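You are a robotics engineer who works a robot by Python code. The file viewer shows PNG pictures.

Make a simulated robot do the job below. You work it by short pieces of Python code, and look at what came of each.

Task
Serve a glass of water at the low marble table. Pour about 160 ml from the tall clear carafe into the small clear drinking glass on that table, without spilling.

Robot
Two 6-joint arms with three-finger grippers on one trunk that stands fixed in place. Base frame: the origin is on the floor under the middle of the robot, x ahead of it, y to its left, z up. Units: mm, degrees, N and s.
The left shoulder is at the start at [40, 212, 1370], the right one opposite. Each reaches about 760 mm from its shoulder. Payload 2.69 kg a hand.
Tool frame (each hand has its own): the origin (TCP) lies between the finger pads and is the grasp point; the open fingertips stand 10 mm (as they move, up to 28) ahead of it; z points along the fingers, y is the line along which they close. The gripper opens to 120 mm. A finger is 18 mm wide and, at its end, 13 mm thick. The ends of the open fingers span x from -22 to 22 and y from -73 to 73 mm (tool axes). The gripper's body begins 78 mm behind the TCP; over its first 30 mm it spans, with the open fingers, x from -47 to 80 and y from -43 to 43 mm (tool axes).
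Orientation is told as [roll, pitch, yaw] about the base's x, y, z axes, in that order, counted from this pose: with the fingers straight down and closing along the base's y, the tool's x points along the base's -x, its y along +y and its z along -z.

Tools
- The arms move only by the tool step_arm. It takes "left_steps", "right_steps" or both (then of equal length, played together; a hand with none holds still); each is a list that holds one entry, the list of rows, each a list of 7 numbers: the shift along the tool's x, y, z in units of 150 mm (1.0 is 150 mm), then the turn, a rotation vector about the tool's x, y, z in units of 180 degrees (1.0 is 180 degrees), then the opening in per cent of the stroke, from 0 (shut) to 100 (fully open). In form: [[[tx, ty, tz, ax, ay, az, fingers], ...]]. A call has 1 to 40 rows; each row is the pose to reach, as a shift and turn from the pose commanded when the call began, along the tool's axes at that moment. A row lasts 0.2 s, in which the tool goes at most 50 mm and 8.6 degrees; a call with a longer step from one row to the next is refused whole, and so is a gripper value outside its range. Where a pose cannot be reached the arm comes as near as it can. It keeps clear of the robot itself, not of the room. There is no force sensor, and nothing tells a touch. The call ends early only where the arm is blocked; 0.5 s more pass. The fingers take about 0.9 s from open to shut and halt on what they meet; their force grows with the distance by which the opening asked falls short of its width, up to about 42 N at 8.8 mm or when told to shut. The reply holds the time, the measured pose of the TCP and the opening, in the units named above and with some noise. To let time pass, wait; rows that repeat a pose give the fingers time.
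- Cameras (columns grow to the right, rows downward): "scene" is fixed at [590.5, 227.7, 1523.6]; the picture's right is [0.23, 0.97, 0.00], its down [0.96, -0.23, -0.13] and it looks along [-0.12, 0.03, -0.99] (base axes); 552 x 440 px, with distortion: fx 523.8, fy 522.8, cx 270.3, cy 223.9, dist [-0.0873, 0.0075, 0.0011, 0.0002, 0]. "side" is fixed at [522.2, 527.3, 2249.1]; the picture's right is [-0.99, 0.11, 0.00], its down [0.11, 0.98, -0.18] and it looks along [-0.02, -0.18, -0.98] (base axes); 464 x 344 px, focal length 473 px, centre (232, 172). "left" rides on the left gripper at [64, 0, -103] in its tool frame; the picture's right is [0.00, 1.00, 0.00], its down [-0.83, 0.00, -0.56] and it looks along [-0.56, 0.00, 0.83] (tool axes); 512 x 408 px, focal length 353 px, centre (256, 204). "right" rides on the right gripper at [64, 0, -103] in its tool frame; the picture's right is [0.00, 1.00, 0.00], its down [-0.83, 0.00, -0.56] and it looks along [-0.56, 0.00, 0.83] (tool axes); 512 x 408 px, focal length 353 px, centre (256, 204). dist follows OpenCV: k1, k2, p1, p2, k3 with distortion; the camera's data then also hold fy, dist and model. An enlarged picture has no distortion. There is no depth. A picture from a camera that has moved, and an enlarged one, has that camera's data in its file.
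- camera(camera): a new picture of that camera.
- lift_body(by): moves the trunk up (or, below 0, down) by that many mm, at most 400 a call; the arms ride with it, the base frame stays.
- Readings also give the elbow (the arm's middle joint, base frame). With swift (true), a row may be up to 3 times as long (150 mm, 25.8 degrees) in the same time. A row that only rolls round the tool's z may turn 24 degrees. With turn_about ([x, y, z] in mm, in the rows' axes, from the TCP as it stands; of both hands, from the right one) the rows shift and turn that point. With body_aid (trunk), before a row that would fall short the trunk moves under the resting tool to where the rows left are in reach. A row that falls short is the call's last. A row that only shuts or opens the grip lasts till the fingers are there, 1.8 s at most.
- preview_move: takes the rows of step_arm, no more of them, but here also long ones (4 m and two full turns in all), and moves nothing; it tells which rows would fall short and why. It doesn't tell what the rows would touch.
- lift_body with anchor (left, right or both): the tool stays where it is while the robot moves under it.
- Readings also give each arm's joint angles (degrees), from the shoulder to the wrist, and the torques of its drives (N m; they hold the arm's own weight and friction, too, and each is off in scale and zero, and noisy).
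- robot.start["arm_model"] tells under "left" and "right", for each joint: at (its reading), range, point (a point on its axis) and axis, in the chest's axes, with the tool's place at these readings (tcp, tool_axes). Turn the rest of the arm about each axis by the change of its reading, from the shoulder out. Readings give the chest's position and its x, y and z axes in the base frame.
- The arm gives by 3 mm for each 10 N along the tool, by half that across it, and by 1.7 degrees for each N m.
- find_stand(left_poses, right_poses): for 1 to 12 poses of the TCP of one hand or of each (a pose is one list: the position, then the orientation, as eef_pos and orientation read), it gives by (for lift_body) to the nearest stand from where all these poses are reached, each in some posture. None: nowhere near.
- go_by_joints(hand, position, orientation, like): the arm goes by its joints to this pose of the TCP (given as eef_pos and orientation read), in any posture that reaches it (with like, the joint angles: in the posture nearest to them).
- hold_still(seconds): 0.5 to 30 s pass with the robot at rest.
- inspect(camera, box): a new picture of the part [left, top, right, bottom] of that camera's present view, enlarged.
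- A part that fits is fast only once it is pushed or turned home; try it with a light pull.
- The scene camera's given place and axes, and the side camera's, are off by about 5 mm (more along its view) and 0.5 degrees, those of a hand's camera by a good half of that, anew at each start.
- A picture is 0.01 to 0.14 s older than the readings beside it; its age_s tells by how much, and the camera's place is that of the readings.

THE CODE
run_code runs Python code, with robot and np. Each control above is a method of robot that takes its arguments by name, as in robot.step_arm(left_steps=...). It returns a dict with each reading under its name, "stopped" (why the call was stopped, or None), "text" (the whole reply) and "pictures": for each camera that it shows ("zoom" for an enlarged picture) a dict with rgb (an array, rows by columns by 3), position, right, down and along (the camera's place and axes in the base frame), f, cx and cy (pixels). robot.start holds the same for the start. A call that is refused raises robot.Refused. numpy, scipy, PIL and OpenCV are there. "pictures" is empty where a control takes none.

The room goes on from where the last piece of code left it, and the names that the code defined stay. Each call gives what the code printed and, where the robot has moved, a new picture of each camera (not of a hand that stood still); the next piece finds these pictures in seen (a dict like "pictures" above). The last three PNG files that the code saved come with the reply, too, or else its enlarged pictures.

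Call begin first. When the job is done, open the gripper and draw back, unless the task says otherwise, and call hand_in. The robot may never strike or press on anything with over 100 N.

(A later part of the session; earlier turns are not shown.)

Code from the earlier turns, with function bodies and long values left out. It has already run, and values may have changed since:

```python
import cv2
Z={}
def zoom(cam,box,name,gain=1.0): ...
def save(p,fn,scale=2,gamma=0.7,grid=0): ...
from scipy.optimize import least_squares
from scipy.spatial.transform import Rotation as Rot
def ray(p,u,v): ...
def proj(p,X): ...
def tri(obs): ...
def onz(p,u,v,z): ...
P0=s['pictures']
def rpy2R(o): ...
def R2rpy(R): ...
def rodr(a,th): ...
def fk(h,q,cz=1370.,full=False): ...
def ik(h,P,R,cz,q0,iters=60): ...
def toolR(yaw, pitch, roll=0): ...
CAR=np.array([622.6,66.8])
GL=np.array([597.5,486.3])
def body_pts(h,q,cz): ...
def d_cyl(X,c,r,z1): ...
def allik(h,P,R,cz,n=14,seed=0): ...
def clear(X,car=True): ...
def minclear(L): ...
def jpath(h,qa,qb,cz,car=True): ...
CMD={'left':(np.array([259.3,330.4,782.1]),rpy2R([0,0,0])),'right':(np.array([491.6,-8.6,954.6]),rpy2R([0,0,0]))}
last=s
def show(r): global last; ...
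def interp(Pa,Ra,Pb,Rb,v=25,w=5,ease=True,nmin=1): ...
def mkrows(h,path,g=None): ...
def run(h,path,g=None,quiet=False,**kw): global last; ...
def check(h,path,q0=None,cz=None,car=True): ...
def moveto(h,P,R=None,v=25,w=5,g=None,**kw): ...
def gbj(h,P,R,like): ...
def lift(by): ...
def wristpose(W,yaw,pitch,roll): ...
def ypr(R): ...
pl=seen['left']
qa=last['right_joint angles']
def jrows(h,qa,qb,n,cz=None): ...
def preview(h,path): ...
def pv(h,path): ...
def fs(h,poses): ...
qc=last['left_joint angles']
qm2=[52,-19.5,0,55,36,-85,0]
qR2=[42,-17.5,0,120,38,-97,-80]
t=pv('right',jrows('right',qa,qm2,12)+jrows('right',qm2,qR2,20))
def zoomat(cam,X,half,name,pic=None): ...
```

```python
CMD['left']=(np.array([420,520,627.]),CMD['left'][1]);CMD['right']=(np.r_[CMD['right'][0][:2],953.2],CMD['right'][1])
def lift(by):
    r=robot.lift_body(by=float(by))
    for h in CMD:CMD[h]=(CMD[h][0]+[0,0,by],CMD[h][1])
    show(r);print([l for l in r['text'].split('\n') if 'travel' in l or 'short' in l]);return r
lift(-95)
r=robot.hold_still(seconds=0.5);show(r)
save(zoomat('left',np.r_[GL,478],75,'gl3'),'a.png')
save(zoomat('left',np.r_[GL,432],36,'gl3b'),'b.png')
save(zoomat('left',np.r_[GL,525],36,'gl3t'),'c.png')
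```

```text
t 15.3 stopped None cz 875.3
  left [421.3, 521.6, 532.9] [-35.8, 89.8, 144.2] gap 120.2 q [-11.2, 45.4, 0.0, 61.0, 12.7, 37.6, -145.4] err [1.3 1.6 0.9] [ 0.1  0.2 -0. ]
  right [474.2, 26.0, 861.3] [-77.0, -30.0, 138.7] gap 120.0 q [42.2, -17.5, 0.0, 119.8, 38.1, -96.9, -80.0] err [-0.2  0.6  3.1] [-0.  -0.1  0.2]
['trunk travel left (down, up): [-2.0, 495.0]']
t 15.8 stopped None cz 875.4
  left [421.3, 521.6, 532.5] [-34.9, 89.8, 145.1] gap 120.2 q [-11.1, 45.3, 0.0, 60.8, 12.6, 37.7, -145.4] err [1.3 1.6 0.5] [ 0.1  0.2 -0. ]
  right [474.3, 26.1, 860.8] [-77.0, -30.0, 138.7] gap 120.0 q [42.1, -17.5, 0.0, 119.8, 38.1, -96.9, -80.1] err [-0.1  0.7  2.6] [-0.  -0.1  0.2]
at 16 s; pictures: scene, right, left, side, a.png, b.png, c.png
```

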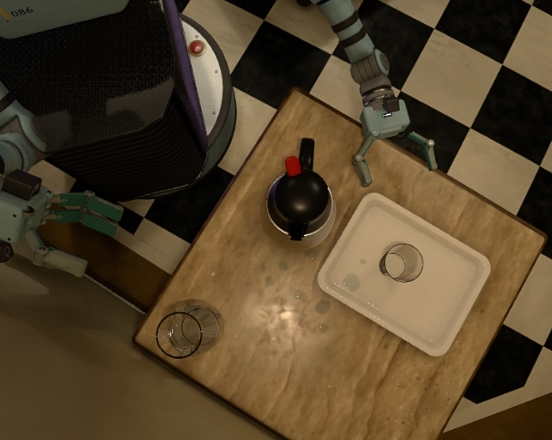

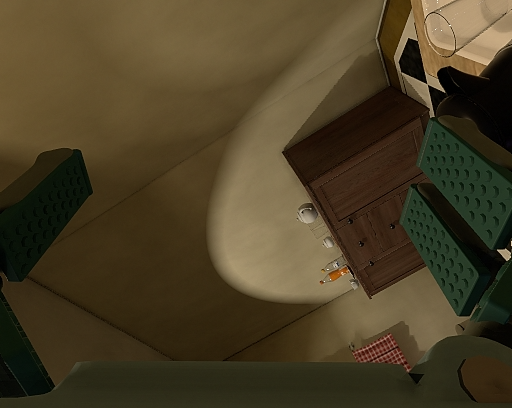

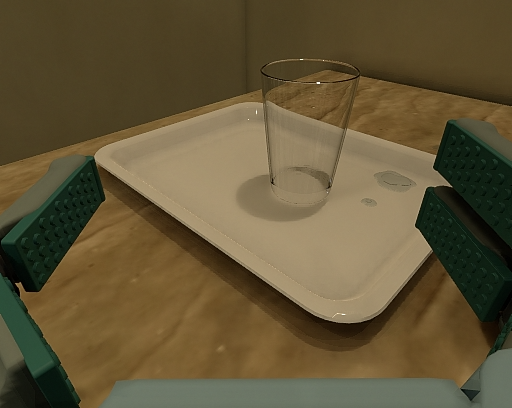

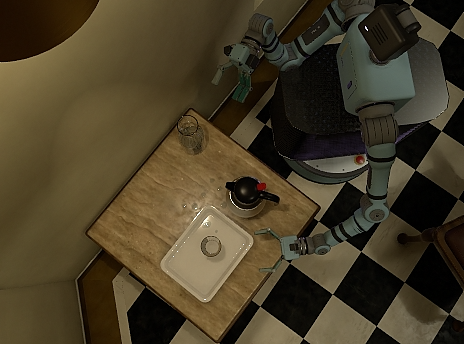

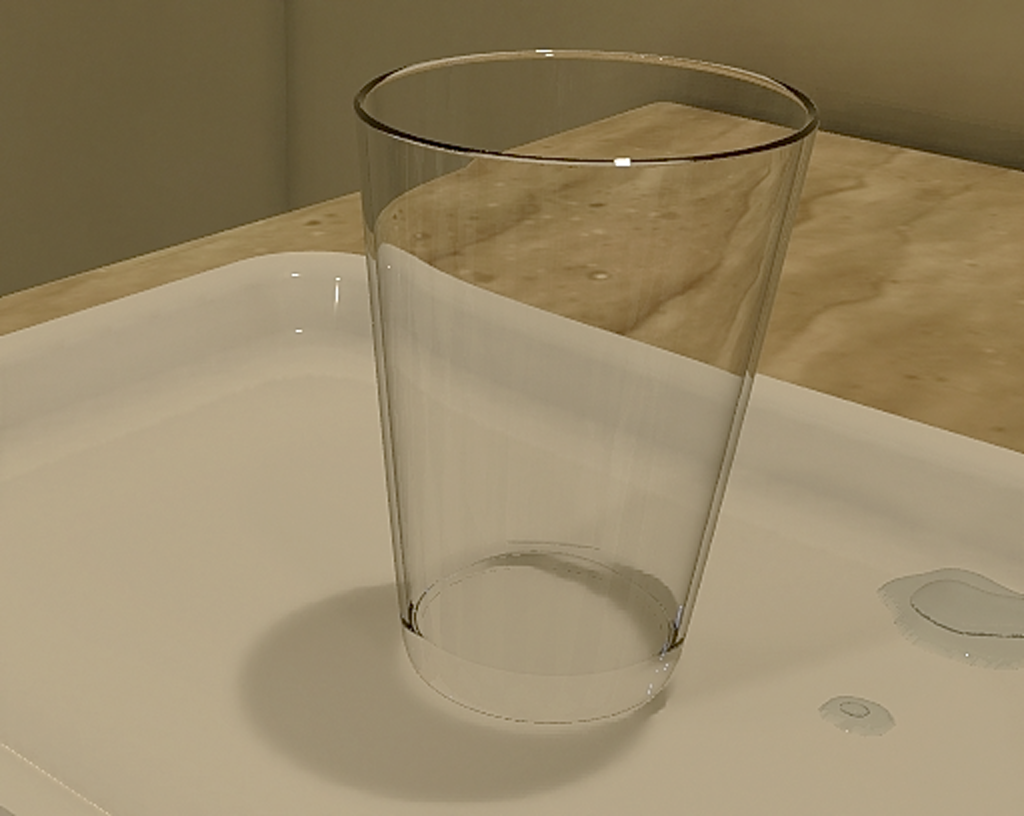

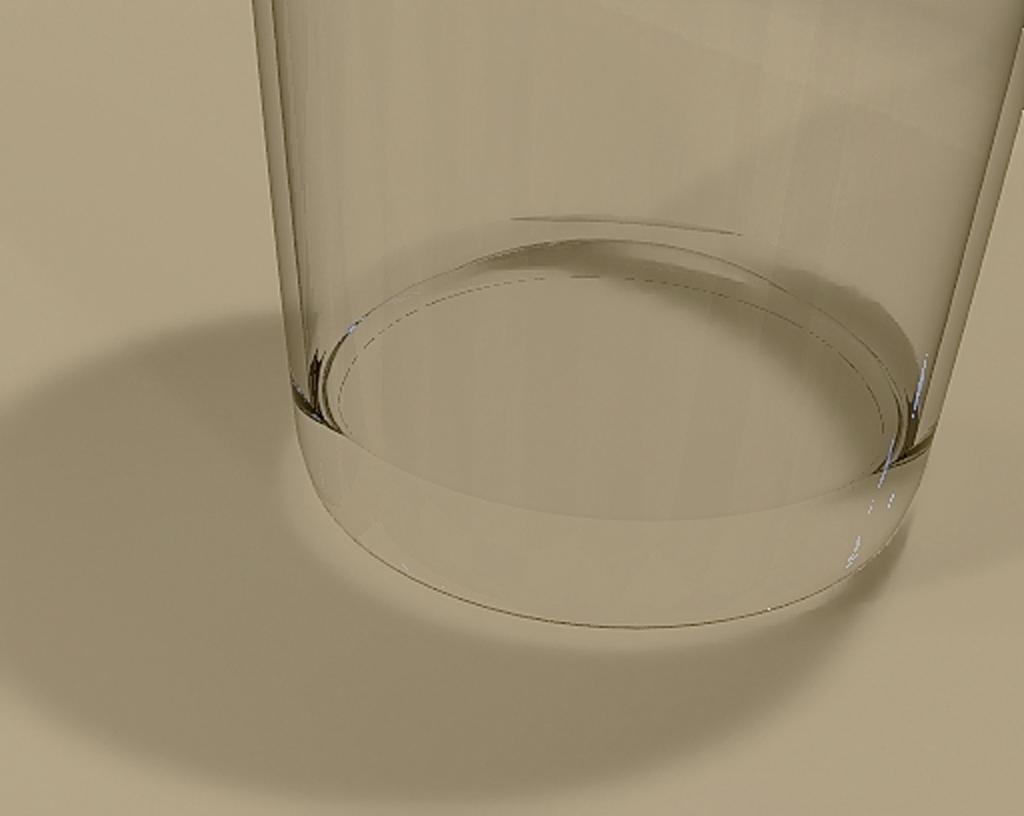

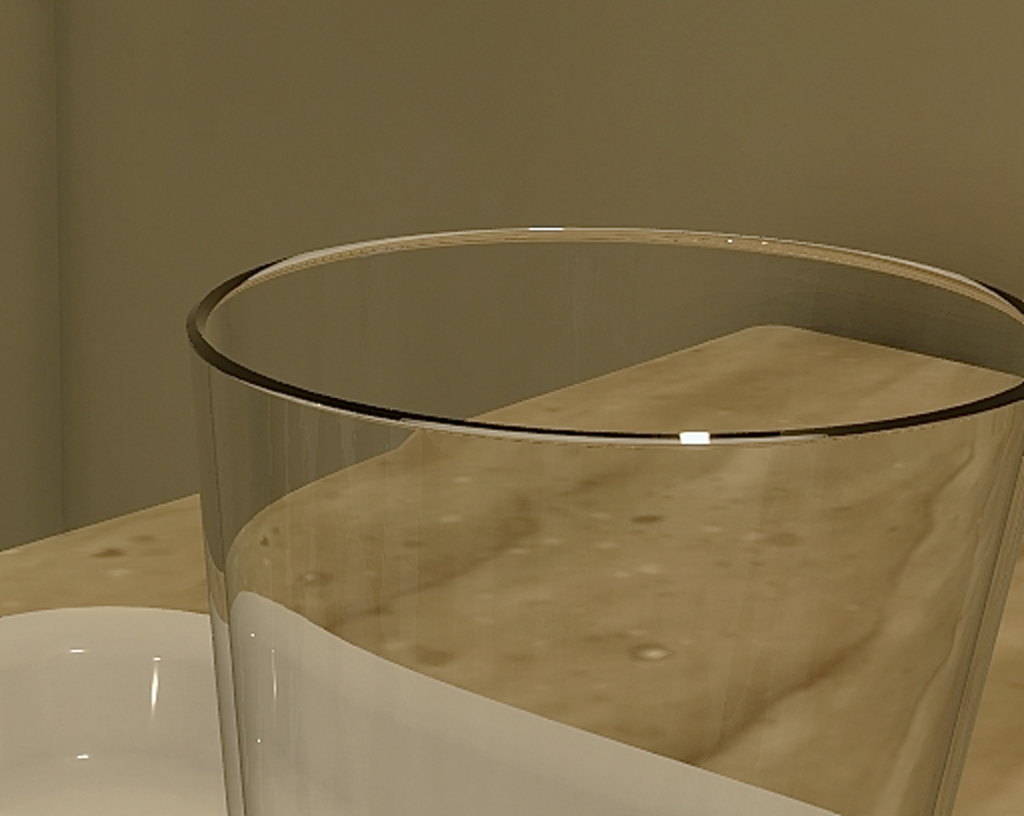

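```python
def circ(c,r,n=720,R=None):
    t=np.linspace(0,2*np.pi,n,endpoint=False);X=np.c_[r*np.cos(t),r*np.sin(t),0*t]
    if R is not None:X=X@R.T
    return X+np.array(c)
def adj(p,d):
    # d: camera-frame rotvec (deg) and shift (mm)
    B=np.array([p['right'],p['down'],p['along']]).T
    B2=B@Rot.from_rotvec(np.radians(d[:3])).as_matrix()
    q=dict(p);q['right'],q['down'],q['along']=B2.T;q['position']=np.array(p['position'])+B@np.array(d[3:6]);return q
def cres(p,c,r,pts):
    # signed distance (mm) of rays to a horizontal circle, measured in the picture
    U=proj(p,circ(c,r));out=[];sc=((np.array(c)-p['position'])@p['along'])/p['f'];m=U.mean(0)
    for x in pts:
        i=np.argmin(((U-x)**2).sum(1));t=U[(i+1)%len(U)]-U[i-1];n=np.array([t[1],-t[0]]);n/=np.linalg.norm(n)
        if n@(U[i]-m)<0:n=-n
        out.append((x-U[i])@n*sc)
    return np.array(out)
h2=lambda L:np.array(L,float)/2-0.25
RIM={'gl1':h2([(370,235),(778,252),(590,385),(555,100),(492,369),(645,116)]),'gl2':h2([(365,182),(781,200),(590,292),(565,84),(637,93)]),'gl3':h2([(359,103),(815,118),(622,162),(545,53)]),'l_gl':h2([(345,582),(718,540),(560,435),(500,691)])}
SC=np.array([(197.5,234),(387,234),(292,141),(292,328)],float)
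DROP={'gl1':h2((834,692)),'gl2':h2((830,686)),'gl3':h2((855,709)),'l_gl':h2((182,145))}
def res(x):
    c,r,D,dl,ds=x[:3],x[3],x[4:7],x[7:13],x[13:19]
    o=[cres(adj(Z[k],dl),c,r,v)/0.4 for k,v in RIM.items()]
    o.append(cres(adj(Z['sc_gl'],ds),c,r,SC)/0.4)
    for k,v in DROP.items():
        p=adj(Z[k],dl);o.append((proj(p,D)[0]-v)*np.linalg.norm(D-p['position'])/p['f']/0.6)
    p=adj(Z['sc_gl'],ds);o.append((proj(p,D)[0]-[92,229])*np.linalg.norm(D-p['position'])/p['f']/0.6)
    o+= [dl/np.array([.2,.2,.2,1.8,1.8,1.8]),ds/np.array([.35,.35,.35,3,3,6])]
    return np.concatenate(o)
sol=least_squares(res,np.r_[597,486,528,37,576,429,424,np.zeros(12)],diff_step=None,x_scale=1)
np.set_printoptions(precision=2)
print(sol.x);print(sol.fun)
GC=sol.x[:3];DL=sol.x[7:13];DS=sol.x[13:19]
def sil(p,c,u,v):
    # closest approach of a ray to a vertical axis: radius, height
    o,d=ray(p,u,v);t=((c[:2]-o[:2])@d[:2])/(d[:2]@d[:2]);X=o+t*d
    return np.linalg.norm(X[:2]-c[:2]),X[2]
def near(p,c,u,v,r,far=False):
    o,d=ray(p,u,v);a=d[:2]@d[:2];b=(o[:2]-c[:2])@d[:2];cc=(o[:2]-c[:2])@(o[:2]-c[:2])-r*r
    t=(-b+(1 if far else -1)*np.sqrt(b*b-a*cc))/a;return (o+t*d)[2]
for k,L in{'gl3':[(355,103),(819,118),(364,250),(755,375),(401,620),(685,640),(382,420)],'gl3b':[(252,0),(291,380),(296,420),(935,440),(1023,110),(272,0),(304,350),(1000,100),(918,420)],'gl3t':[(187,330),(200,495),(228,815),(952,815),(244,815),(935,815),(206,330)]}.items():
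    print(k,[tuple(np.round(sil(adj(Z[k],DL),GC,*h2(x)),1).tolist()) for x in L])
p=adj(Z['gl3b'],DL)
print('front band top',near(p,GC,*h2((640,520)),27.5),'front bottom',near(p,GC,*h2((640,628)),26),'far inner',near(p,GC,*h2((590,277)),23,True),near(p,GC,*h2((600,240)),25,True),near(p,GC,*h2((620,219)),26,True))
```

```text
[588.49 480.22 535.68  36.07 567.02 424.8  432.95   0.18   0.04  -0.1   -1.06   0.5   -0.13   0.29  -0.27  -0.07  -0.95  -1.17   8.1 ]
[-1.05  0.64  0.76 -0.24  0.91 -1.03  0.67 -1.7  -1.82  1.23  0.83 -0.99  0.74  0.8  -0.66 -0.53 -0.27  0.34  0.71  0.72  1.09 -0.3  -0.18 -0.06 -0.58  0.81
  1.34 -0.03  0.05  0.29  0.66  0.48  0.07  0.9   0.22 -0.51 -0.59  0.28 -0.07  0.82 -0.77 -0.19 -0.32 -0.39  1.35]
gl3 [(36.2, 535.2), (36.8, 535.0), (34.7, 511.5), (32.8, 492.6), (27.2, 439.2), (27.1, 439.0), (31.3, 480.7)]
gl3b [(31.1, 475.8), (27.3, 440.6), (26.9, 436.7), (27.2, 439.0), (30.6, 469.9), (29.5, 475.7), (26.3, 443.5), (28.7, 470.5), (25.6, 440.6)]
gl3t [(36.4, 534.9), (35.2, 521.1), (32.5, 491.6), (33.2, 495.0), (31.1, 491.6), (31.7, 494.8), (34.8, 534.9)]
front band top 444.3631283272445 front bottom 433.2018698471156 far inner 438.6817487796269 441.4069889541565 443.0903538087123
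at 16 s; pictures: none, as the robot has not moved
```

```python
zoomat('right',np.r_[GC[:2],490],80,'gr1')
zoom('scene',[355,225,445,297],'sc_gl2')
zoom('side',[172,217,250,275],'sd_gl2')
views=[([450,600,570.],toolR(-5,5,180),'gl4'),([480,500,560.],toolR(5,8,180),'gl5'),([470,520,700.],toolR(0,15,180),'gl6')]
for P,R,nm in views:
    path=interp(*CMD['left'],np.array(P),R,25,5)
    Q=check('left',path);t=pv('left',path);print(t[:200])
    if 'every row' in t and min(minclear([clear(body_pts('left',q,last['chest position'][2])) for q in Q]).values())>25:
        run('left',path);robot.hold_still(seconds=0.5)
        zoomat('left',np.r_[GC[:2],485],72,nm)
save(Z['gr1'],'a.png')
if 'gl4' in Z:save(Z['gl4'],'b.png')
if 'gl6' in Z:save(Z['gl6'],'c.png')
```

```text
check n 6 maxerr 0.1 max dq [ 8.4   1.88  0.   10.65  9.61  6.54  8.23] qend [  17.67   50.83    0.     22.92  -24.39   58.69 -117.31] min|q6| 37.7 {'wall': 498, 'table': 65, 'kettle': 44, 'glass': 105, 'car': 365}
every row is in reach
t 17.4 stopped None cz 875.4
  left [449.1, 599.0, 572.0] [-2.4, 84.9, 172.6] gap 120.2 q [17.9, 50.9, 0.0, 22.7, -24.8, 58.9, -117.3] err [-0.9 -1.   2. ] [ 0.22  0.08 -0.01]
  right [474.6, 26.9, 860.0] [-77.0, -30.0, 138.6] gap 120.0 q [42.1, -17.6, 0.0, 119.9, 38.0, -96.9, -80.1] err [0.2  1.46 1.8 ] [-0.04 -0.13  0.05]
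check n 7 maxerr 0.2 max dq [ 7.86  1.75  0.   12.95  8.51 10.92  9.91] qend [  -6.93   46.34    0.     77.77   18.23    8.3  -150.94] min|q6| 8.3 {'wall': 435, 'table': 103, 'kettle': 7, 'glass': 70, 'car': 316}
every row is in reach
check n 10 maxerr 85.1 max dq [17.52 15.31  0.   12.09 41.49 19.18 24.44] qend [ -27.27   87.11    0.     98.32   96.82   11.6  -172.  ] min|q6| 7.5 {'wall': 423, 'table': 111, 'kettle': 23, 'glass': 106, 'car': 311}
left hand would fall short: row 7, 8, 9, 10 (row 7: the arm can't take that pose from this posture; short by 7.0 mm and 0.0 degrees; the last pose is in reach with the trunk moved by 50.0 mm; with bod
at 18 s; pictures: scene, left, side, a.png, b.png
```

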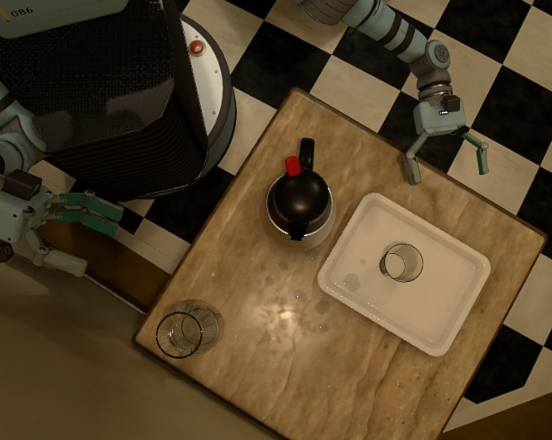

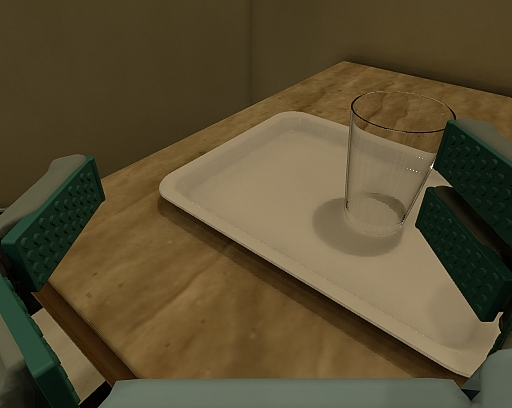

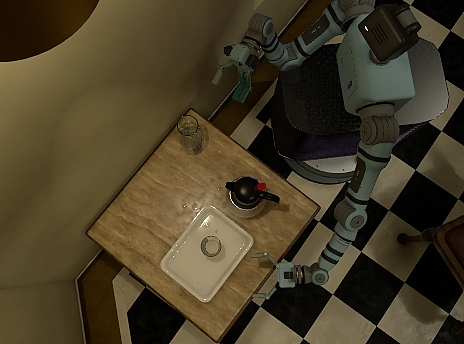

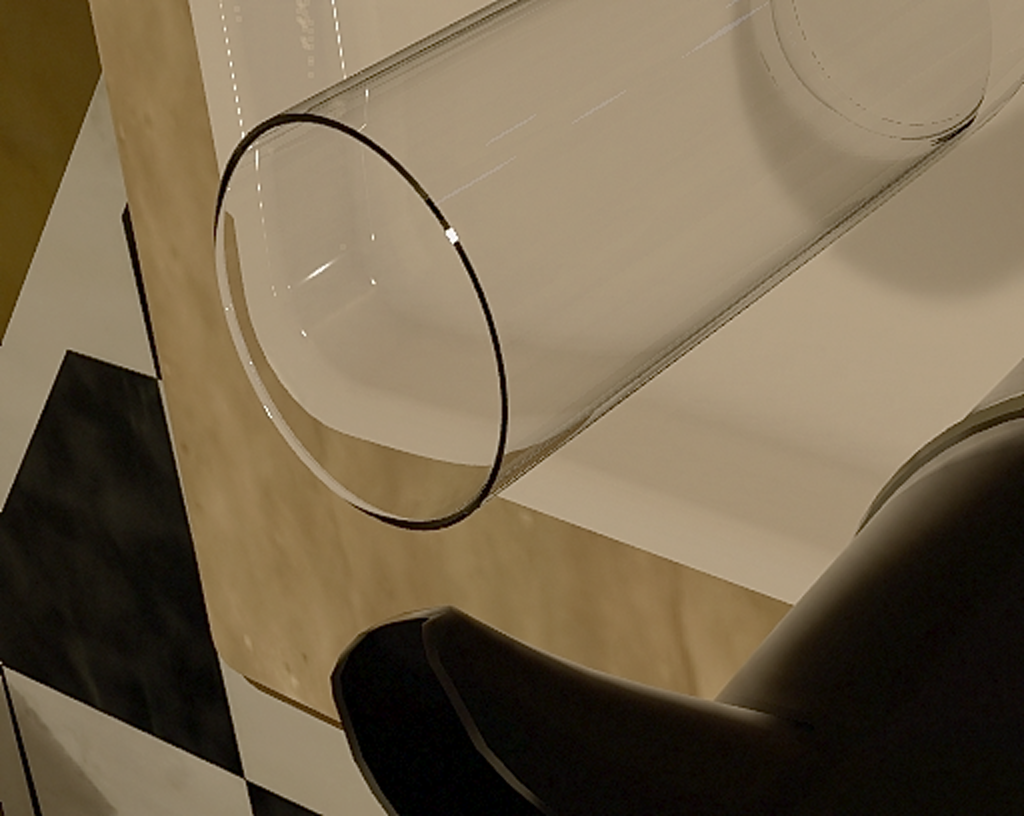

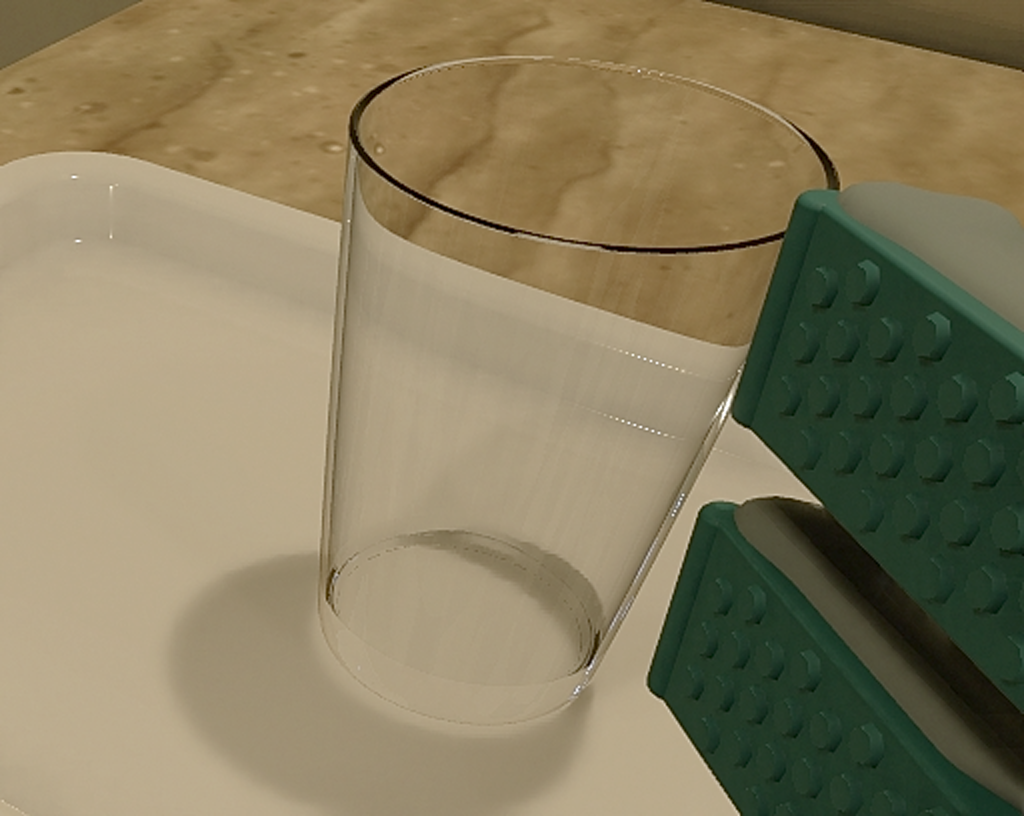

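```python
h2=lambda L:np.array(L,float)/2+0.25
RIM={'gl1':h2([(370,235),(778,252),(590,385),(555,100),(492,369),(645,116)]),'gl2':h2([(365,182),(781,200),(590,292),(565,84),(637,93)]),'gl3':h2([(359,103),(815,118),(622,162),(545,53)]),'l_gl':h2([(345,582),(718,540),(560,435),(500,691)]),
 'gl4':h2([(354,130),(670,251),(540,58),(833,180),(450,211)]),'gr1':h2([(298,117),(452,236),(504,410),(425,525),(218,240),(269,412)]),'sc_gl':SC+0.5}
def darkring(p,c,r,w=3.,n=48,thr=25):
    g=cv2.cvtColor(p['rgb'],cv2.COLOR_RGB2GRAY).astype(np.float32);out=[]
    from scipy.ndimage import map_coordinates
    U=proj(p,circ(c,r,n));U2=proj(p,circ(c,r,n,rodr([0,0,1],0.01)));sc=p['f']/((np.array(c)-p['position'])@p['along'])
    for a,b in zip(U,U2):
        t=(b-a)/np.linalg.norm(b-a);nn=np.array([t[1],-t[0]]);ss=np.arange(-w*sc,w*sc,0.25);X=a+ss[:,None]*nn
        if X.min()<1 or X[:,0].max()>g.shape[1]-2 or X[:,1].max()>g.shape[0]-2:continue
        v=map_coordinates(g,[X[:,1]-.5,X[:,0]-.5],order=1);m=min(v[:4].mean(),v[-4:].mean())
        if m-v.min()>thr and v.min()<0.55*m:
            wt=np.clip((m+v.min())/2-v,0,None);out.append((X*wt[:,None]).sum(0)/wt.sum())
    return np.array(out)
sdp=darkring(Z['sd_gl2'],GC,36.3,w=22);print(len(sdp));
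save(Z['sd_gl2'],'a.png')
CAM={'gl1':0,'gl2':0,'gl3':0,'l_gl':0,'gl4':0,'gr1':1,'sc_gl':2}
DROP={'gl1':h2((834,692)),'gl2':h2((830,686)),'gl3':h2((855,709)),'l_gl':h2((182,145)),'sc_gl':np.array([92.5,229.5])}
keys=list(CAM)
def cams(x):
    d=x[7:25].reshape(3,6);e=x[25:].reshape(-1,6);o={}
    for i,k in enumerate(keys):
        p=adj(Z[k],d[CAM[k]]+np.r_[e[i,:3],0,0,0]);p['position']=p['position']+e[i,3:];o[k]=p
    return o
def res(x):
    c,r,D=x[:3],x[3],x[4:7];C=cams(x)
    o=[cres(C[k],c,r,v)/0.2 for k,v in RIM.items()]
    for k,v in DROP.items():
        p=C[k];o.append((proj(p,D)[0]-v)*np.linalg.norm(D-p['position'])/p['f']/0.4)
    d=x[7:25].reshape(3,6);e=x[25:].reshape(-1,6)
    o+=[(d/np.array([[.2,.2,.2,1.8,1.8,1.8]]*2+[[.35,.35,.35,3,3,7]])).ravel()]
    sg=np.array([[.08,.08,.08,.4,.4,3 if k in('gl1','gl2') else .4] for k in keys]);o.append((e/sg).ravel())
    return np.concatenate(o)
sol=least_squares(res,np.r_[590,481,534,36.3,569,425,431,np.zeros(18+6*len(keys))])
cov=np.linalg.inv(sol.jac.T@sol.jac)
print(sol.x[:7],np.sqrt(np.diag(cov))[:7]);print(sol.x[7:25].reshape(3,6));print(sol.x[25:].reshape(-1,6));print(2*sol.cost,len(sol.fun)-len(sol.x))
```

```text
48
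[591.01 480.41 533.89  36.17 569.37 424.7  430.43] [1.29 0.54 1.21 0.1  1.38 0.55 1.44]
[[ 0.13  0.05 -0.08 -1.73  0.46  0.51]
 [-0.1   0.05 -0.08  0.46  0.93 -1.81]
 [ 0.21 -0.3   0.03  0.22 -0.4   8.79]]
[[ 0.02 -0.03 -0.01  0.29  0.11  1.08]
 [-0.    0.04  0.01 -0.09 -0.18 -0.4 ]
 [-0.03 -0.03 -0.01 -0.01  0.2  -0.16]
 [ 0.02 -0.01  0.01  0.08 -0.01 -0.03]
 [ 0.01  0.04 -0.02 -0.2  -0.04  0.21]
 [-0.02  0.01 -0.01 -0.06 -0.08 -0.01]
 [ 0.01 -0.02  0.   -0.01  0.01 -0.03]]
33.75541628691523 37
at 18 s; pictures: a.png
```

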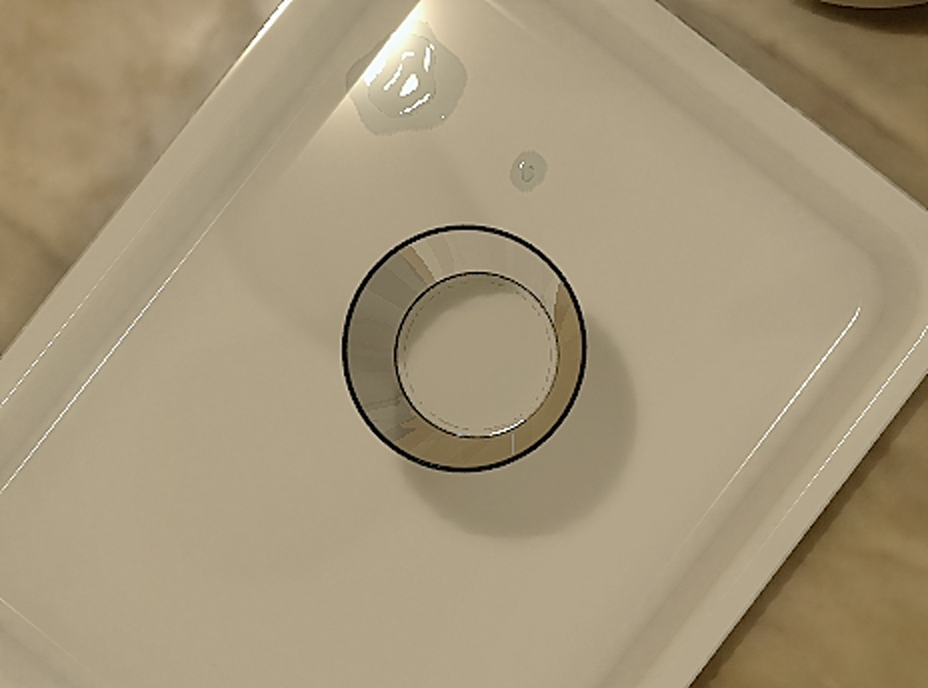

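```python
GC=sol.x[:3].copy();GL=GC[:2].copy();D3=sol.x[7:25].reshape(3,6).copy();DL,DR,DS=D3;C=cams(sol.x)
e3=sol.x[25:].reshape(-1,6)[keys.index('gl3')]
def fix3(p):
    p=adj(p,DL+np.r_[e3[:3],0,0,0]);p['position']=p['position']+e3[3:];return p
# side camera scale check
X=np.array([onz(Z['sd_gl2'],u,v,GC[2]) for u,v in sdp]);f=least_squares(lambda x:np.linalg.norm(X[:,:2]-x[:2],axis=1)-x[2],[590,480,36]).x;print('side',f)
for k,L in{'gl3':[(355,103),(819,118),(364,250),(755,375),(401,620),(685,640),(382,420)],'gl3b':[(252,0),(291,380),(296,420),(935,440),(1023,110),(272,0),(304,350),(1000,100),(918,420)],'gl3t':[(187,330),(200,495),(228,815),(952,815),(244,815),(935,815),(206,330)]}.items():
    print(k,[tuple(np.round(sil(fix3(Z[k]),GC,*h2(x)),1).tolist()) for x in L])
# dashed circle = edge of the flat inner floor
pp=fix3(Z['gl3b']);pts=h2([(338,412),(365,350),(440,303),(520,282),(590,277),(680,287),(800,325),(862,375),(884,425)])
f=least_squares(lambda x:cres(pp,np.r_[GL,x[0]],x[1],pts),[437,23]);print('floor circle',f.x,f.fun)
pts=h2([(350,540),(450,595),(640,628),(780,606),(860,567)])
f=least_squares(lambda x:cres(pp,np.r_[GL,x[0]],x[1],pts),[431,25]);print('outer base',f.x,f.fun)
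pts=h2([(400,465),(500,502),(640,520),(780,506),(860,480)])
f=least_squares(lambda x:cres(pp,np.r_[GL,x[0]],x[1],pts),[440,27]);print('band',f.x,f.fun)
for k,L in {'sc_gl':[(235,194),(290,248),(235,305)],'sd_gl2':h2([(403,355),(551,355),(477,281),(477,429)])}.items():
    X=np.array([onz(C.get(k,Z[k]),u,v,437) for u,v in L]);print(k,least_squares(lambda x:np.linalg.norm(X[:,:2]-x[:2],axis=1)-x[2],[590,480,23]).x)
lift(300)
```

```text
side [590.54 481.    33.78]
gl3 [(36.8, 533.8), (36.8, 533.5), (35.3, 509.8), (32.8, 490.7), (27.7, 436.8), (27.0, 436.6), (31.9, 478.7)]
gl3b [(31.7, 473.9), (28.0, 438.4), (27.5, 434.4), (27.0, 436.7), (30.4, 467.9), (30.1, 473.8), (26.9, 441.3), (28.6, 468.5), (25.4, 438.4)]
gl3t [(37.1, 533.5), (35.9, 519.5), (33.2, 489.9), (33.1, 493.2), (31.7, 489.8), (31.6, 493.0), (35.4, 533.5)]
floor circle [436.06  23.34] [ 0.58  0.15  0.11  0.2   0.21 -0.02 -0.07 -0.41 -0.58]
outer base [430.75  25.82] [ 0.48  0.13  0.05 -0.25 -0.4 ]
band [441.92  27.25] [ 0.01  0.04  0.01 -0.07  0.01]
sc_gl [591.56 479.79  23.44]
sd_gl2 [592.54 480.28  23.49]
t 22.0 stopped None cz 1176.1
  left [451.2, 599.6, 869.2] [-2.4, 84.9, 172.7] gap 120.2 q [18.8, 50.6, 0.0, 21.3, -25.2, 59.4, -117.8] err [ 1.2 -0.4 -0.8] [0.22 0.08 0.09]
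  right [474.2, 25.5, 1157.3] [-76.9, -30.0, 138.6] gap 120.0 q [41.7, -17.6, 0.0, 119.9, 38.0, -96.8, -80.4] err [-0.2   0.06 -0.9 ] [-0.11 -0.07  0.1 ]
['trunk travel left (down, up): [-302.0, 195.0]']
at 22 s; pictures: scene, right, left, side
```

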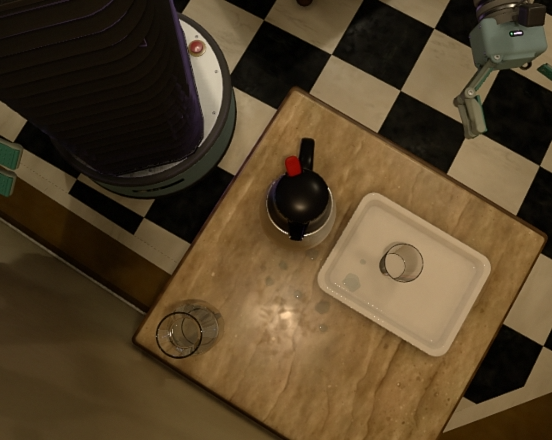

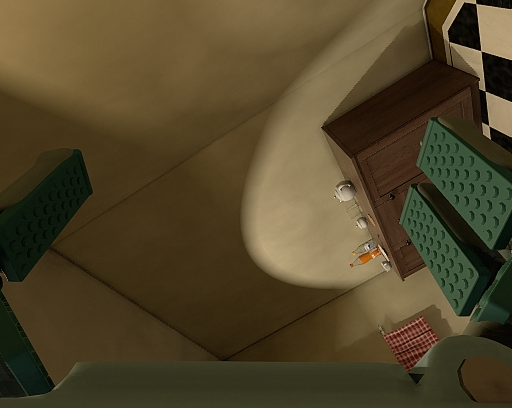

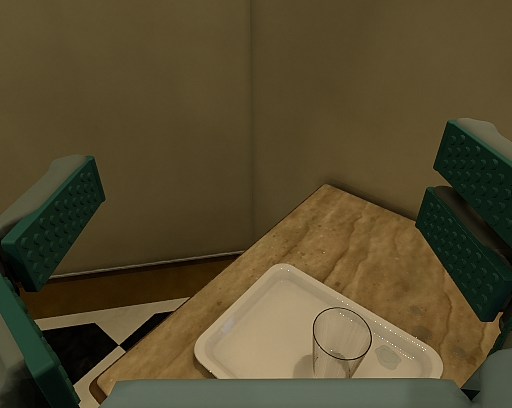

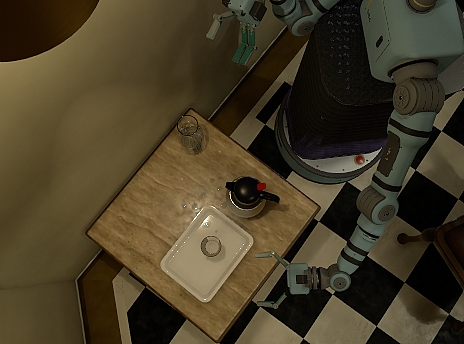

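```python
pk=zoom('scene',[240,125,360,260],'sc_k');save(pk,'a.png')
pk2=zoom('side',[210,160,295,228],'sd_k');save(pk2,'b.png')
X=np.array([onz(Z['sd_gl2'],u,v,GC[2]) for u,v in h2([(344,348),(585,348),(464,227),(464,470)])]);print(least_squares(lambda x:np.linalg.norm(X[:,:2]-x[:2],axis=1)-x[2],[590,480,36]).x)
print('car rim',tri([(adj(Z['sc_car'],DS),234,260),(adj(Z['r_car'],DR),267.5,294)]))
print('red',tri([(adj(P0['scene'],DS),293,165),(adj(P0['left'],DL),234,268)]))
print('spout',tri([(adj(P0['scene'],DS),297,239),(adj(P0['left'],DL),221,335)]))
print('table far corner',tri([(adj(pl,DL),309,252),(fix3(Z['gl3t']),385,162),(adj(P0['right'],DR),405,274)]))
```

```text
[592.31 480.34  36.36]
car rim (array([618.66,  68.24, 673.62]), [0.7, 0.7])
red (array([393.74, 308.36, 678.87]), [0.1, 0.1])
spout (array([511.74, 288.23, 655.68]), [0.9, 0.9])
table far corner (array([1067.42,  373.58,  419.57]), [1.7, 4.0, 4.4])
at 22 s; pictures: a.png, b.png
```

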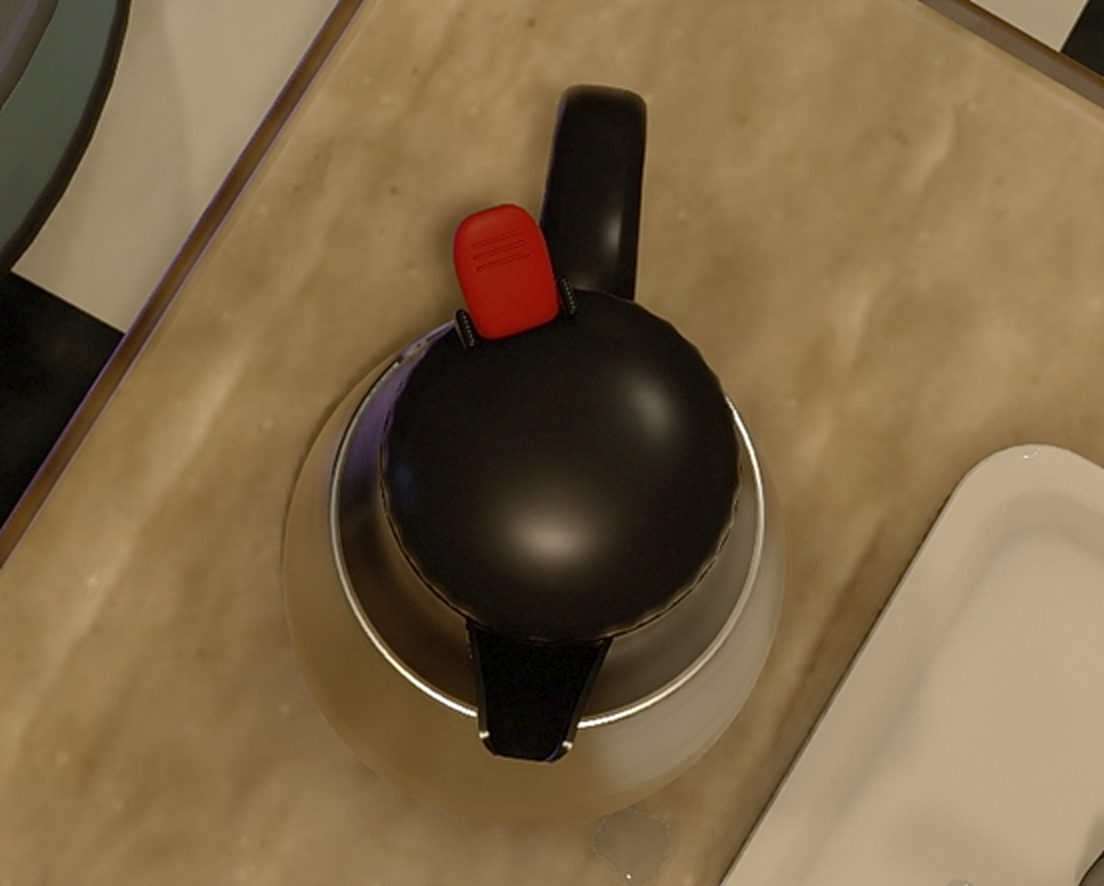

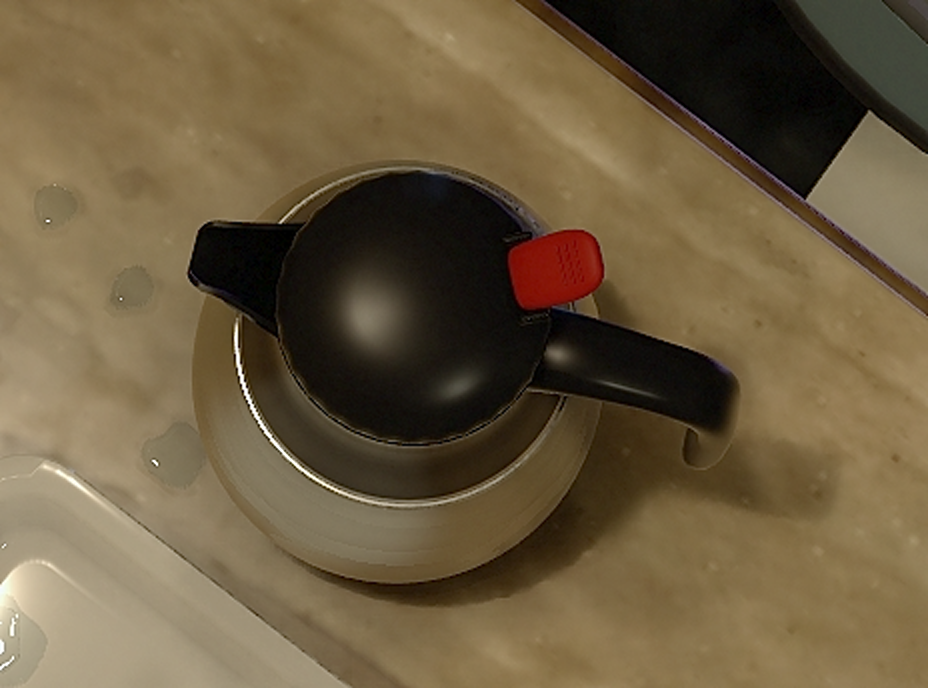

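```python
pk=adj(Z['sc_k'],DS);pk2=Z['sd_k']
for nm,a,b,rp in[('lid',(562,466),(414,305),178),('ring',(548,515),(405,336),215),('body',(535,570),(398,372),250)]:
    X,e=tri([(pk,*h2(a)),(pk2,*h2(b))]);print(nm,X,e,rp/2*((X-pk['position'])@pk['along'])/pk['f'])
print('handle',tri([(pk,*h2((603,88))),(pk2,*h2((738,400)))]))
KET=np.array([447.,310.]);CAR=np.array([618.7,68.2]);TZ=427.
def clear(X,car=True):
    u=(X[:,0]+X[:,1])/2**.5;v=(X[:,0]-X[:,1])/2**.5
    du=np.maximum(380-u,u-1030);dv=np.maximum(-160-v,v-500);dz=X[:,2]-TZ
    dt=np.linalg.norm(np.maximum(np.c_[du,dv,dz],0),axis=1)-X[:,3]
    k=[d_cyl(X,KET,78,560).min(),d_cyl(X,KET,66,620).min(),d_cyl(X,KET,48,690).min(),d_cyl(X,np.array([392,310]),22,690).min(),d_cyl(X,np.array([375,338]),20,655).min(),d_cyl(X,np.array([350,348]),20,645).min(),d_cyl(X,np.array([500,292]),20,665).min()]
    o={'wall':(495-v-X[:,3]).min(),'table':dt.min(),'kettle':min(k),'glass':d_cyl(X,GL,38,535).min()}
    if car:o['car']=min(d_cyl(X,CAR,52,580).min(),d_cyl(X,CAR,40,676).min())
    return {k:int(v) for k,v in o.items()}
for P,yaw,pitch in([450,100,640],-25,-12),([460,100,650],-22,-12),([470,100,660],-22,-8),([480,105,680],-20,-8):
  for cz in(875,950,1000):
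    q,e=ik('left',np.array(P,float),toolR(yaw,pitch,180),cz,[5,-8,0,90,100,-20,80]);print(P,cz,q,round(e),clear(body_pts('left',q,cz)))
```

```text
lid [444.35 311.43 664.25] [0.3, 0.3] 45.09539324908581
ring [444.78 311.77 591.36] [0.2, 0.2] 59.02037572189739
body [444.83 312.45 495.11] [0.2, 0.2] 75.62246309822346
handle (array([336.52, 351.15, 616.73]), [1.6, 1.6])
[450, 100, 640] 875 [-10.44  -5.22   0.   109.79  93.12 -26.46  86.73] 0 {'wall': 203, 'table': 129, 'kettle': 38, 'glass': 286, 'car': 108}
[450, 100, 640] 950 [ -8.86  -3.9    0.    90.34 125.26 -32.25  51.65] 0 {'wall': 203, 'table': 129, 'kettle': 38, 'glass': 286, 'car': 108}
[450, 100, 640] 1000 [ -5.08  -3.23   0.    73.9  138.88 -40.7   35.66] 0 {'wall': 203, 'table': 129, 'kettle': 38, 'glass': 286, 'car': 108}
[460, 100, 650] 875 [ -9.28  -7.87   0.   110.84  86.1  -24.33  91.11] 0 {'wall': 193, 'table': 140, 'kettle': 40, 'glass': 287, 'car': 104}
[460, 100, 650] 950 [ -8.26  -5.89   0.    92.02 123.68 -28.65  51.61] 0 {'wall': 193, 'table': 139, 'kettle': 40, 'glass': 287, 'car': 104}
[460, 100, 650] 1000 [ -4.92  -4.88   0.    76.2  139.54 -36.87  34.08] 0 {'wall': 193, 'table': 139, 'kettle': 40, 'glass': 287, 'car': 104}
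[470, 100, 660] 875 [ -7.09  -8.19   0.   114.83  63.89 -26.67 113.36] 0 {'wall': 186, 'table': 161, 'kettle': 46, 'glass': 288, 'car': 96}
[470, 100, 660] 950 [ -7.64  -6.16   0.    97.52 104.14 -24.15  71.35] 0 {'wall': 186, 'table': 161, 'kettle': 46, 'glass': 288, 'car': 96}
[470, 100, 660] 1000 [ -5.44  -5.11   0.    83.19 127.32 -29.34  46.68] 0 {'wall': 186, 'table': 161, 'kettle': 46, 'glass': 288, 'car': 96}
[480, 105, 680] 875 [ -4.75  -9.16   0.   117.31  52.89 -27.54 123.79] 0 {'wall': 180, 'table': 173, 'kettle': 51, 'glass': 290, 'car': 93}
[480, 105, 680] 950 [ -6.52  -6.95   0.   101.15  93.38 -21.49  82.07] 0 {'wall': 180, 'table': 180, 'kettle': 51, 'glass': 290, 'car': 93}
[480, 105, 680] 1000 [ -5.15  -5.77   0.    87.81 121.68 -24.98  52.65] 0 {'wall': 180, 'table': 180, 'kettle': 51, 'glass': 290, 'car': 93}
at 22 s; pictures: none, as the robot has not moved
```

```python
KET=np.array([445.,312.])
lift(120)
Rv=toolR(-22,-12,180);Pv=np.array([460,100,650+295.])
qv,e=ik('left',Pv,Rv,1295,[-5,-5,0,76,139,-37,34]);print(qv,e,jpath('left',last['left_joint angles'],qv,1295))
r=gbj('left',Pv,Rv,qv)
if not r['stopped']:
    lift(-150);robot.hold_still(seconds=0.5)
    save(zoomat('left',np.r_[CAR,550],150,'c1'),'a.png')
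```

```text
t 24.0 stopped None cz 1294.6
  left [450.9, 600.1, 990.3] [-2.4, 84.9, 172.8] gap 120.2 q [16.9, 51.0, 0.0, 24.3, -24.0, 57.7, -117.2] err [0.9 0.1 0.3] [0.22 0.08 0.19]
  right [473.8, 26.6, 1278.3] [-77.1, -30.1, 138.7] gap 120.0 q [41.8, -17.6, 0.0, 119.9, 38.0, -96.7, -80.3] err [-0.6   1.16  0.1 ] [ 0.09 -0.11  0.1 ]
['trunk travel left (down, up): [-422.0, 75.0]']
[ -4.91  -4.88   0.    76.2  139.55 -36.88  34.07] 0.013162601176392652 {'wall': 193, 'table': 266, 'kettle': 3, 'glass': 216, 'car': 158}
Traceback (most recent call last):
  File "code26", line 5, in <module>
    r=gbj('left',Pv,Rv,qv)
  File "code7", line 48, in gbj
    r=robot.go_by_joints(hand=h,position=[float(x) for x in P],orientation=[float(x) for x in R2rpy(R)],like=[float(x) for x in like])
Refused: it found no way there; nothing moved
at 24 s; pictures: scene, right, left, side
```

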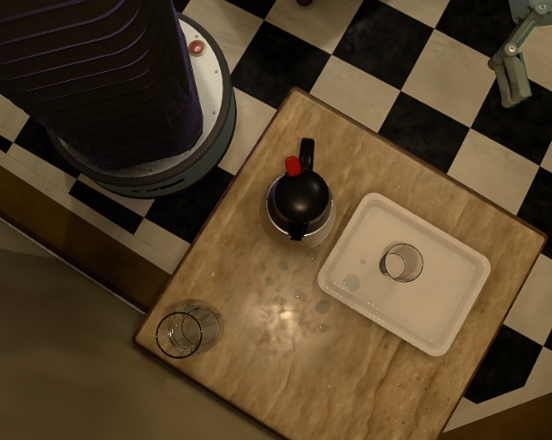

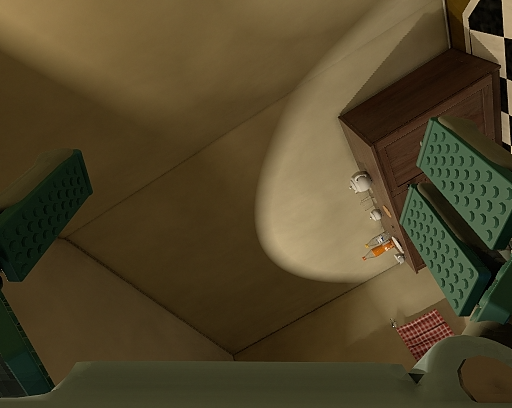

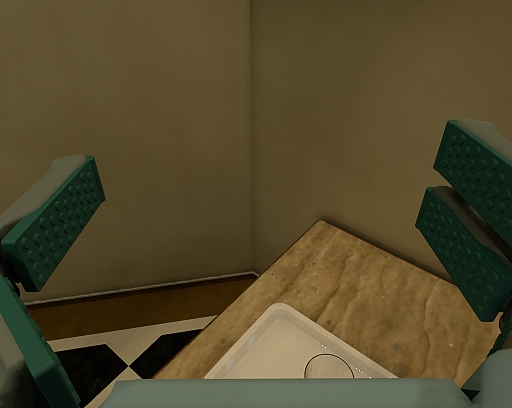

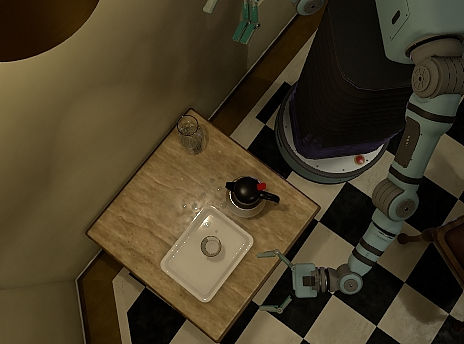

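```python
def gq(h,q,minc=40,car=True):
    cz=last['chest position'][2];c=jpath(h,last[h+'_joint angles'],q,cz,car);print('jpath',c)
    if min(c.values())<minc: raise Exception('too close')
    r=gbj(h,*fk(h,q,cz),q)
    if r['stopped']: raise Exception(r['text'])
    return r
Rpp=toolR(35,14,180);Ppp=np.array([495,620,600+420.])
qpp,e=ik('left',Ppp,Rpp,1295,[13,35,0,68,135,30,85]);print(qpp,e)
gq('left',[15,42,0,62,-20,8,-110])
gq('left',[15,42,0,62,120,8,60])
gq('left',qpp)
```

```text
[  6.8   48.31   0.    75.16 164.    26.02  67.51] 0.3792536237438032
jpath {'wall': 408, 'table': 521, 'kettle': 324, 'glass': 447, 'car': 501}
t 25.3 stopped None cz 1294.5
  left [556.4, 544.1, 1034.9] [76.1, 80.0, -92.0] gap 120.2 q [15.1, 41.9, 0.0, 61.8, -19.6, 7.8, -110.7] err [-0.1  -0.05 -1.2 ] [0.2  0.19 0.23]
  right [474.5, 25.6, 1277.3] [-77.1, -30.1, 138.7] gap 120.0 q [42.0, -17.6, 0.0, 119.9, 38.0, -96.8, -80.3] err [ 0.1   0.16 -0.9 ] [ 0.09 -0.11  0.1 ]
jpath {'wall': 409, 'table': 516, 'kettle': 305, 'glass': 415, 'car': 497}
t 28.1 stopped None cz 1294.5
  left [537.9, 597.5, 1025.4] [-82.7, 48.9, 121.7] gap 120.2 q [15.0, 42.1, 0.0, 61.7, 118.7, 7.6, 61.9] err [ 0.34 -0.25 -1.27] [-0.45 -0.11 -0.1 ]
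  right [474.9, 25.9, 1277.4] [-77.0, -30.1, 138.7] gap 120.0 q [42.0, -17.6, 0.0, 119.8, 38.0, -96.8, -80.2] err [ 0.5   0.46 -0.8 ] [ 0.02 -0.05  0.15]
jpath {'wall': 469, 'table': 532, 'kettle': 320, 'glass': 426, 'car': 505}
t 29.4 stopped None cz 1294.5
  left [495.4, 620.2, 1019.0] [0.2, 76.3, -144.7] gap 120.2 q [6.8, 48.2, 0.0, 74.9, 163.0, 25.8, 68.5] err [ 0.41  0.13 -0.65] [ 0.04 -0.29  0.11]
  right [474.8, 25.8, 1277.4] [-77.0, -30.1, 138.7] gap 120.0 q [42.0, -17.6, 0.0, 119.8, 38.0, -96.8, -80.2] err [ 0.4   0.36 -0.8 ] [ 0.02 -0.05  0.15]
at 29 s; pictures: scene, left, side
```

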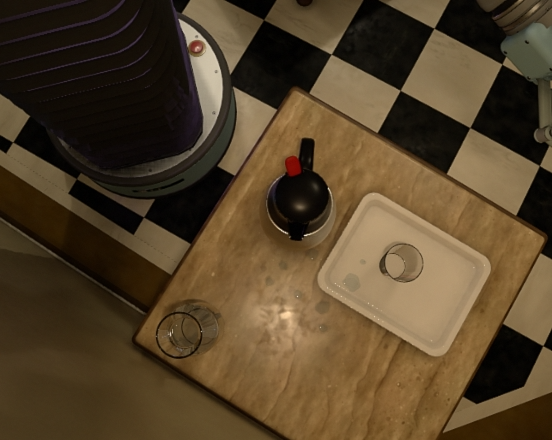

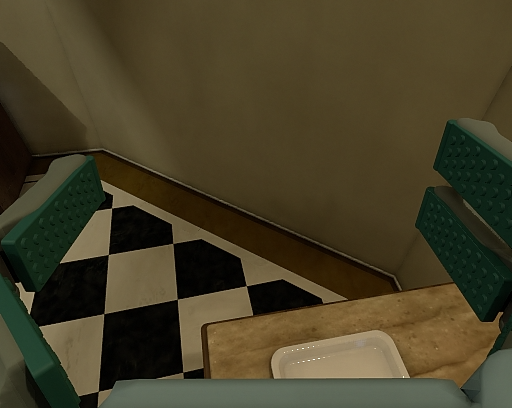

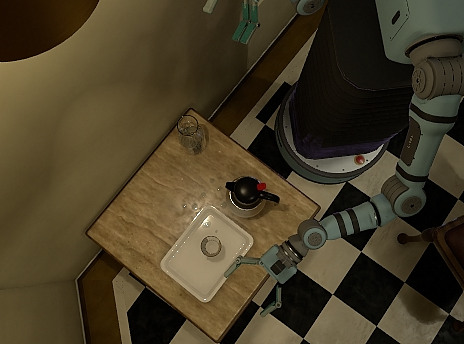

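```python
cz=1295.
Ppp=np.array([490,615,540+420.]);Rpp=toolR(36,14,180)
qpp,e=ik('left',Ppp,Rpp,cz,[13,35,0,68,135,30,85]);print(qpp,e)
Pg=np.r_[CAR,512+420.];Rg=toolR(-19,14,180)
qg,e=ik('left',Pg,Rg,cz,[25,-10,0,54,60,-13,109]);print(qg,e)
path=jrows('left',qpp,qg,36,cz)
print([np.round(np.degrees(np.arccos((R@Rg.T)[2,2])),1).item() for P,R in path][::3],[int(P[2]) for P,R in path][::3])
p0=interp(*CMD['left'],Ppp,Rpp);check('left',p0);run('left',p0)
Q=check('left',path);t=pv('left',path);print(t)
if 'every row' in t:
    for i in range(0,36,6):
        r=run('left',path[i:i+6],quiet=True);print(r['time_s'],r['left_joint angles'],np.array(r['left_eef_pos'])-CMD['left'][0],r['chest position'][2],r['stopped'])
        if r['stopped']:break
```

```text
[  9.03  40.67   0.    63.55 141.92  18.55  83.22] 0.007375290970428589
[ 24.36  -9.73   0.    57.81  54.03 -15.06 114.48] 0.01594476746105883
[0.3, 1.1, 1.8, 2.3, 2.7, 2.9, 2.9, 2.8, 2.5, 2.1, 1.5, 0.7] [956, 945, 935, 927, 921, 916, 913, 912, 913, 916, 920, 926]
check n 4 maxerr 0.1 max dq [0.92 2.72 0.   4.33 8.4  2.66 6.22] qend [  8.98  40.73   0.    63.7  142.22  18.64  82.97] min|q6| 18.6 {'wall': 494, 'table': 506, 'kettle': 296, 'glass': 409, 'car': 505}
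t 30.6 stopped None cz 1294.6
  left [491.0, 613.9, 959.1] [1.0, 76.1, -143.3] gap 120.2 q [9.0, 40.8, 0.0, 63.2, 141.1, 17.9, 84.3] err [ 1.  -1.1 -0.9] [-0.13 -0.22 -0.27]
  right [474.7, 26.0, 1277.6] [-77.0, -30.1, 138.8] gap 120.0 q [42.0, -17.6, 0.0, 119.8, 38.0, -96.9, -80.2] err [ 0.3   0.56 -0.6 ] [ 0.02 -0.05  0.25]
check n 36 maxerr 0.2 max dq [ 0.45  1.49  0.    0.31 10.6   0.95  9.03] qend [ 24.3   -9.73   0.    57.99  53.79 -15.13 114.72] min|q6| 0.1 {'wall': 55, 'table': 454, 'kettle': 191, 'glass': 358, 'car': 222}
every row is in reach
32.4 [11.7, 32.3, 0.0, 62.7, 129.4, 13.2, 86.3] [ 0.51  0.44 -0.69] 1294.6 None
34.0 [14.0, 23.9, 0.0, 61.9, 114.4, 7.6, 92.0] [ 0.01 -0.81  0.46] 1294.6 None
35.7 [16.5, 15.4, 0.0, 61.1, 105.4, 2.3, 91.2] [-0.3  -0.07  0.98] 1294.6 None
38.0 [19.1, 7.0, 0.0, 60.0, 79.9, -3.6, 107.3] [ 0.3  -0.92 -0.16] 1295.0 None
40.2 [21.5, -1.5, 0.0, 59.4, 68.3, -9.4, 109.4] [-1.1  -0.92  2.13] 1295.0 None
42.0 [24.4, -9.7, 0.0, 57.8, 54.1, -14.9, 114.5] [-0.    0.8  -0.19] 1295.0 None
at 42 s; pictures: scene, left, side
```

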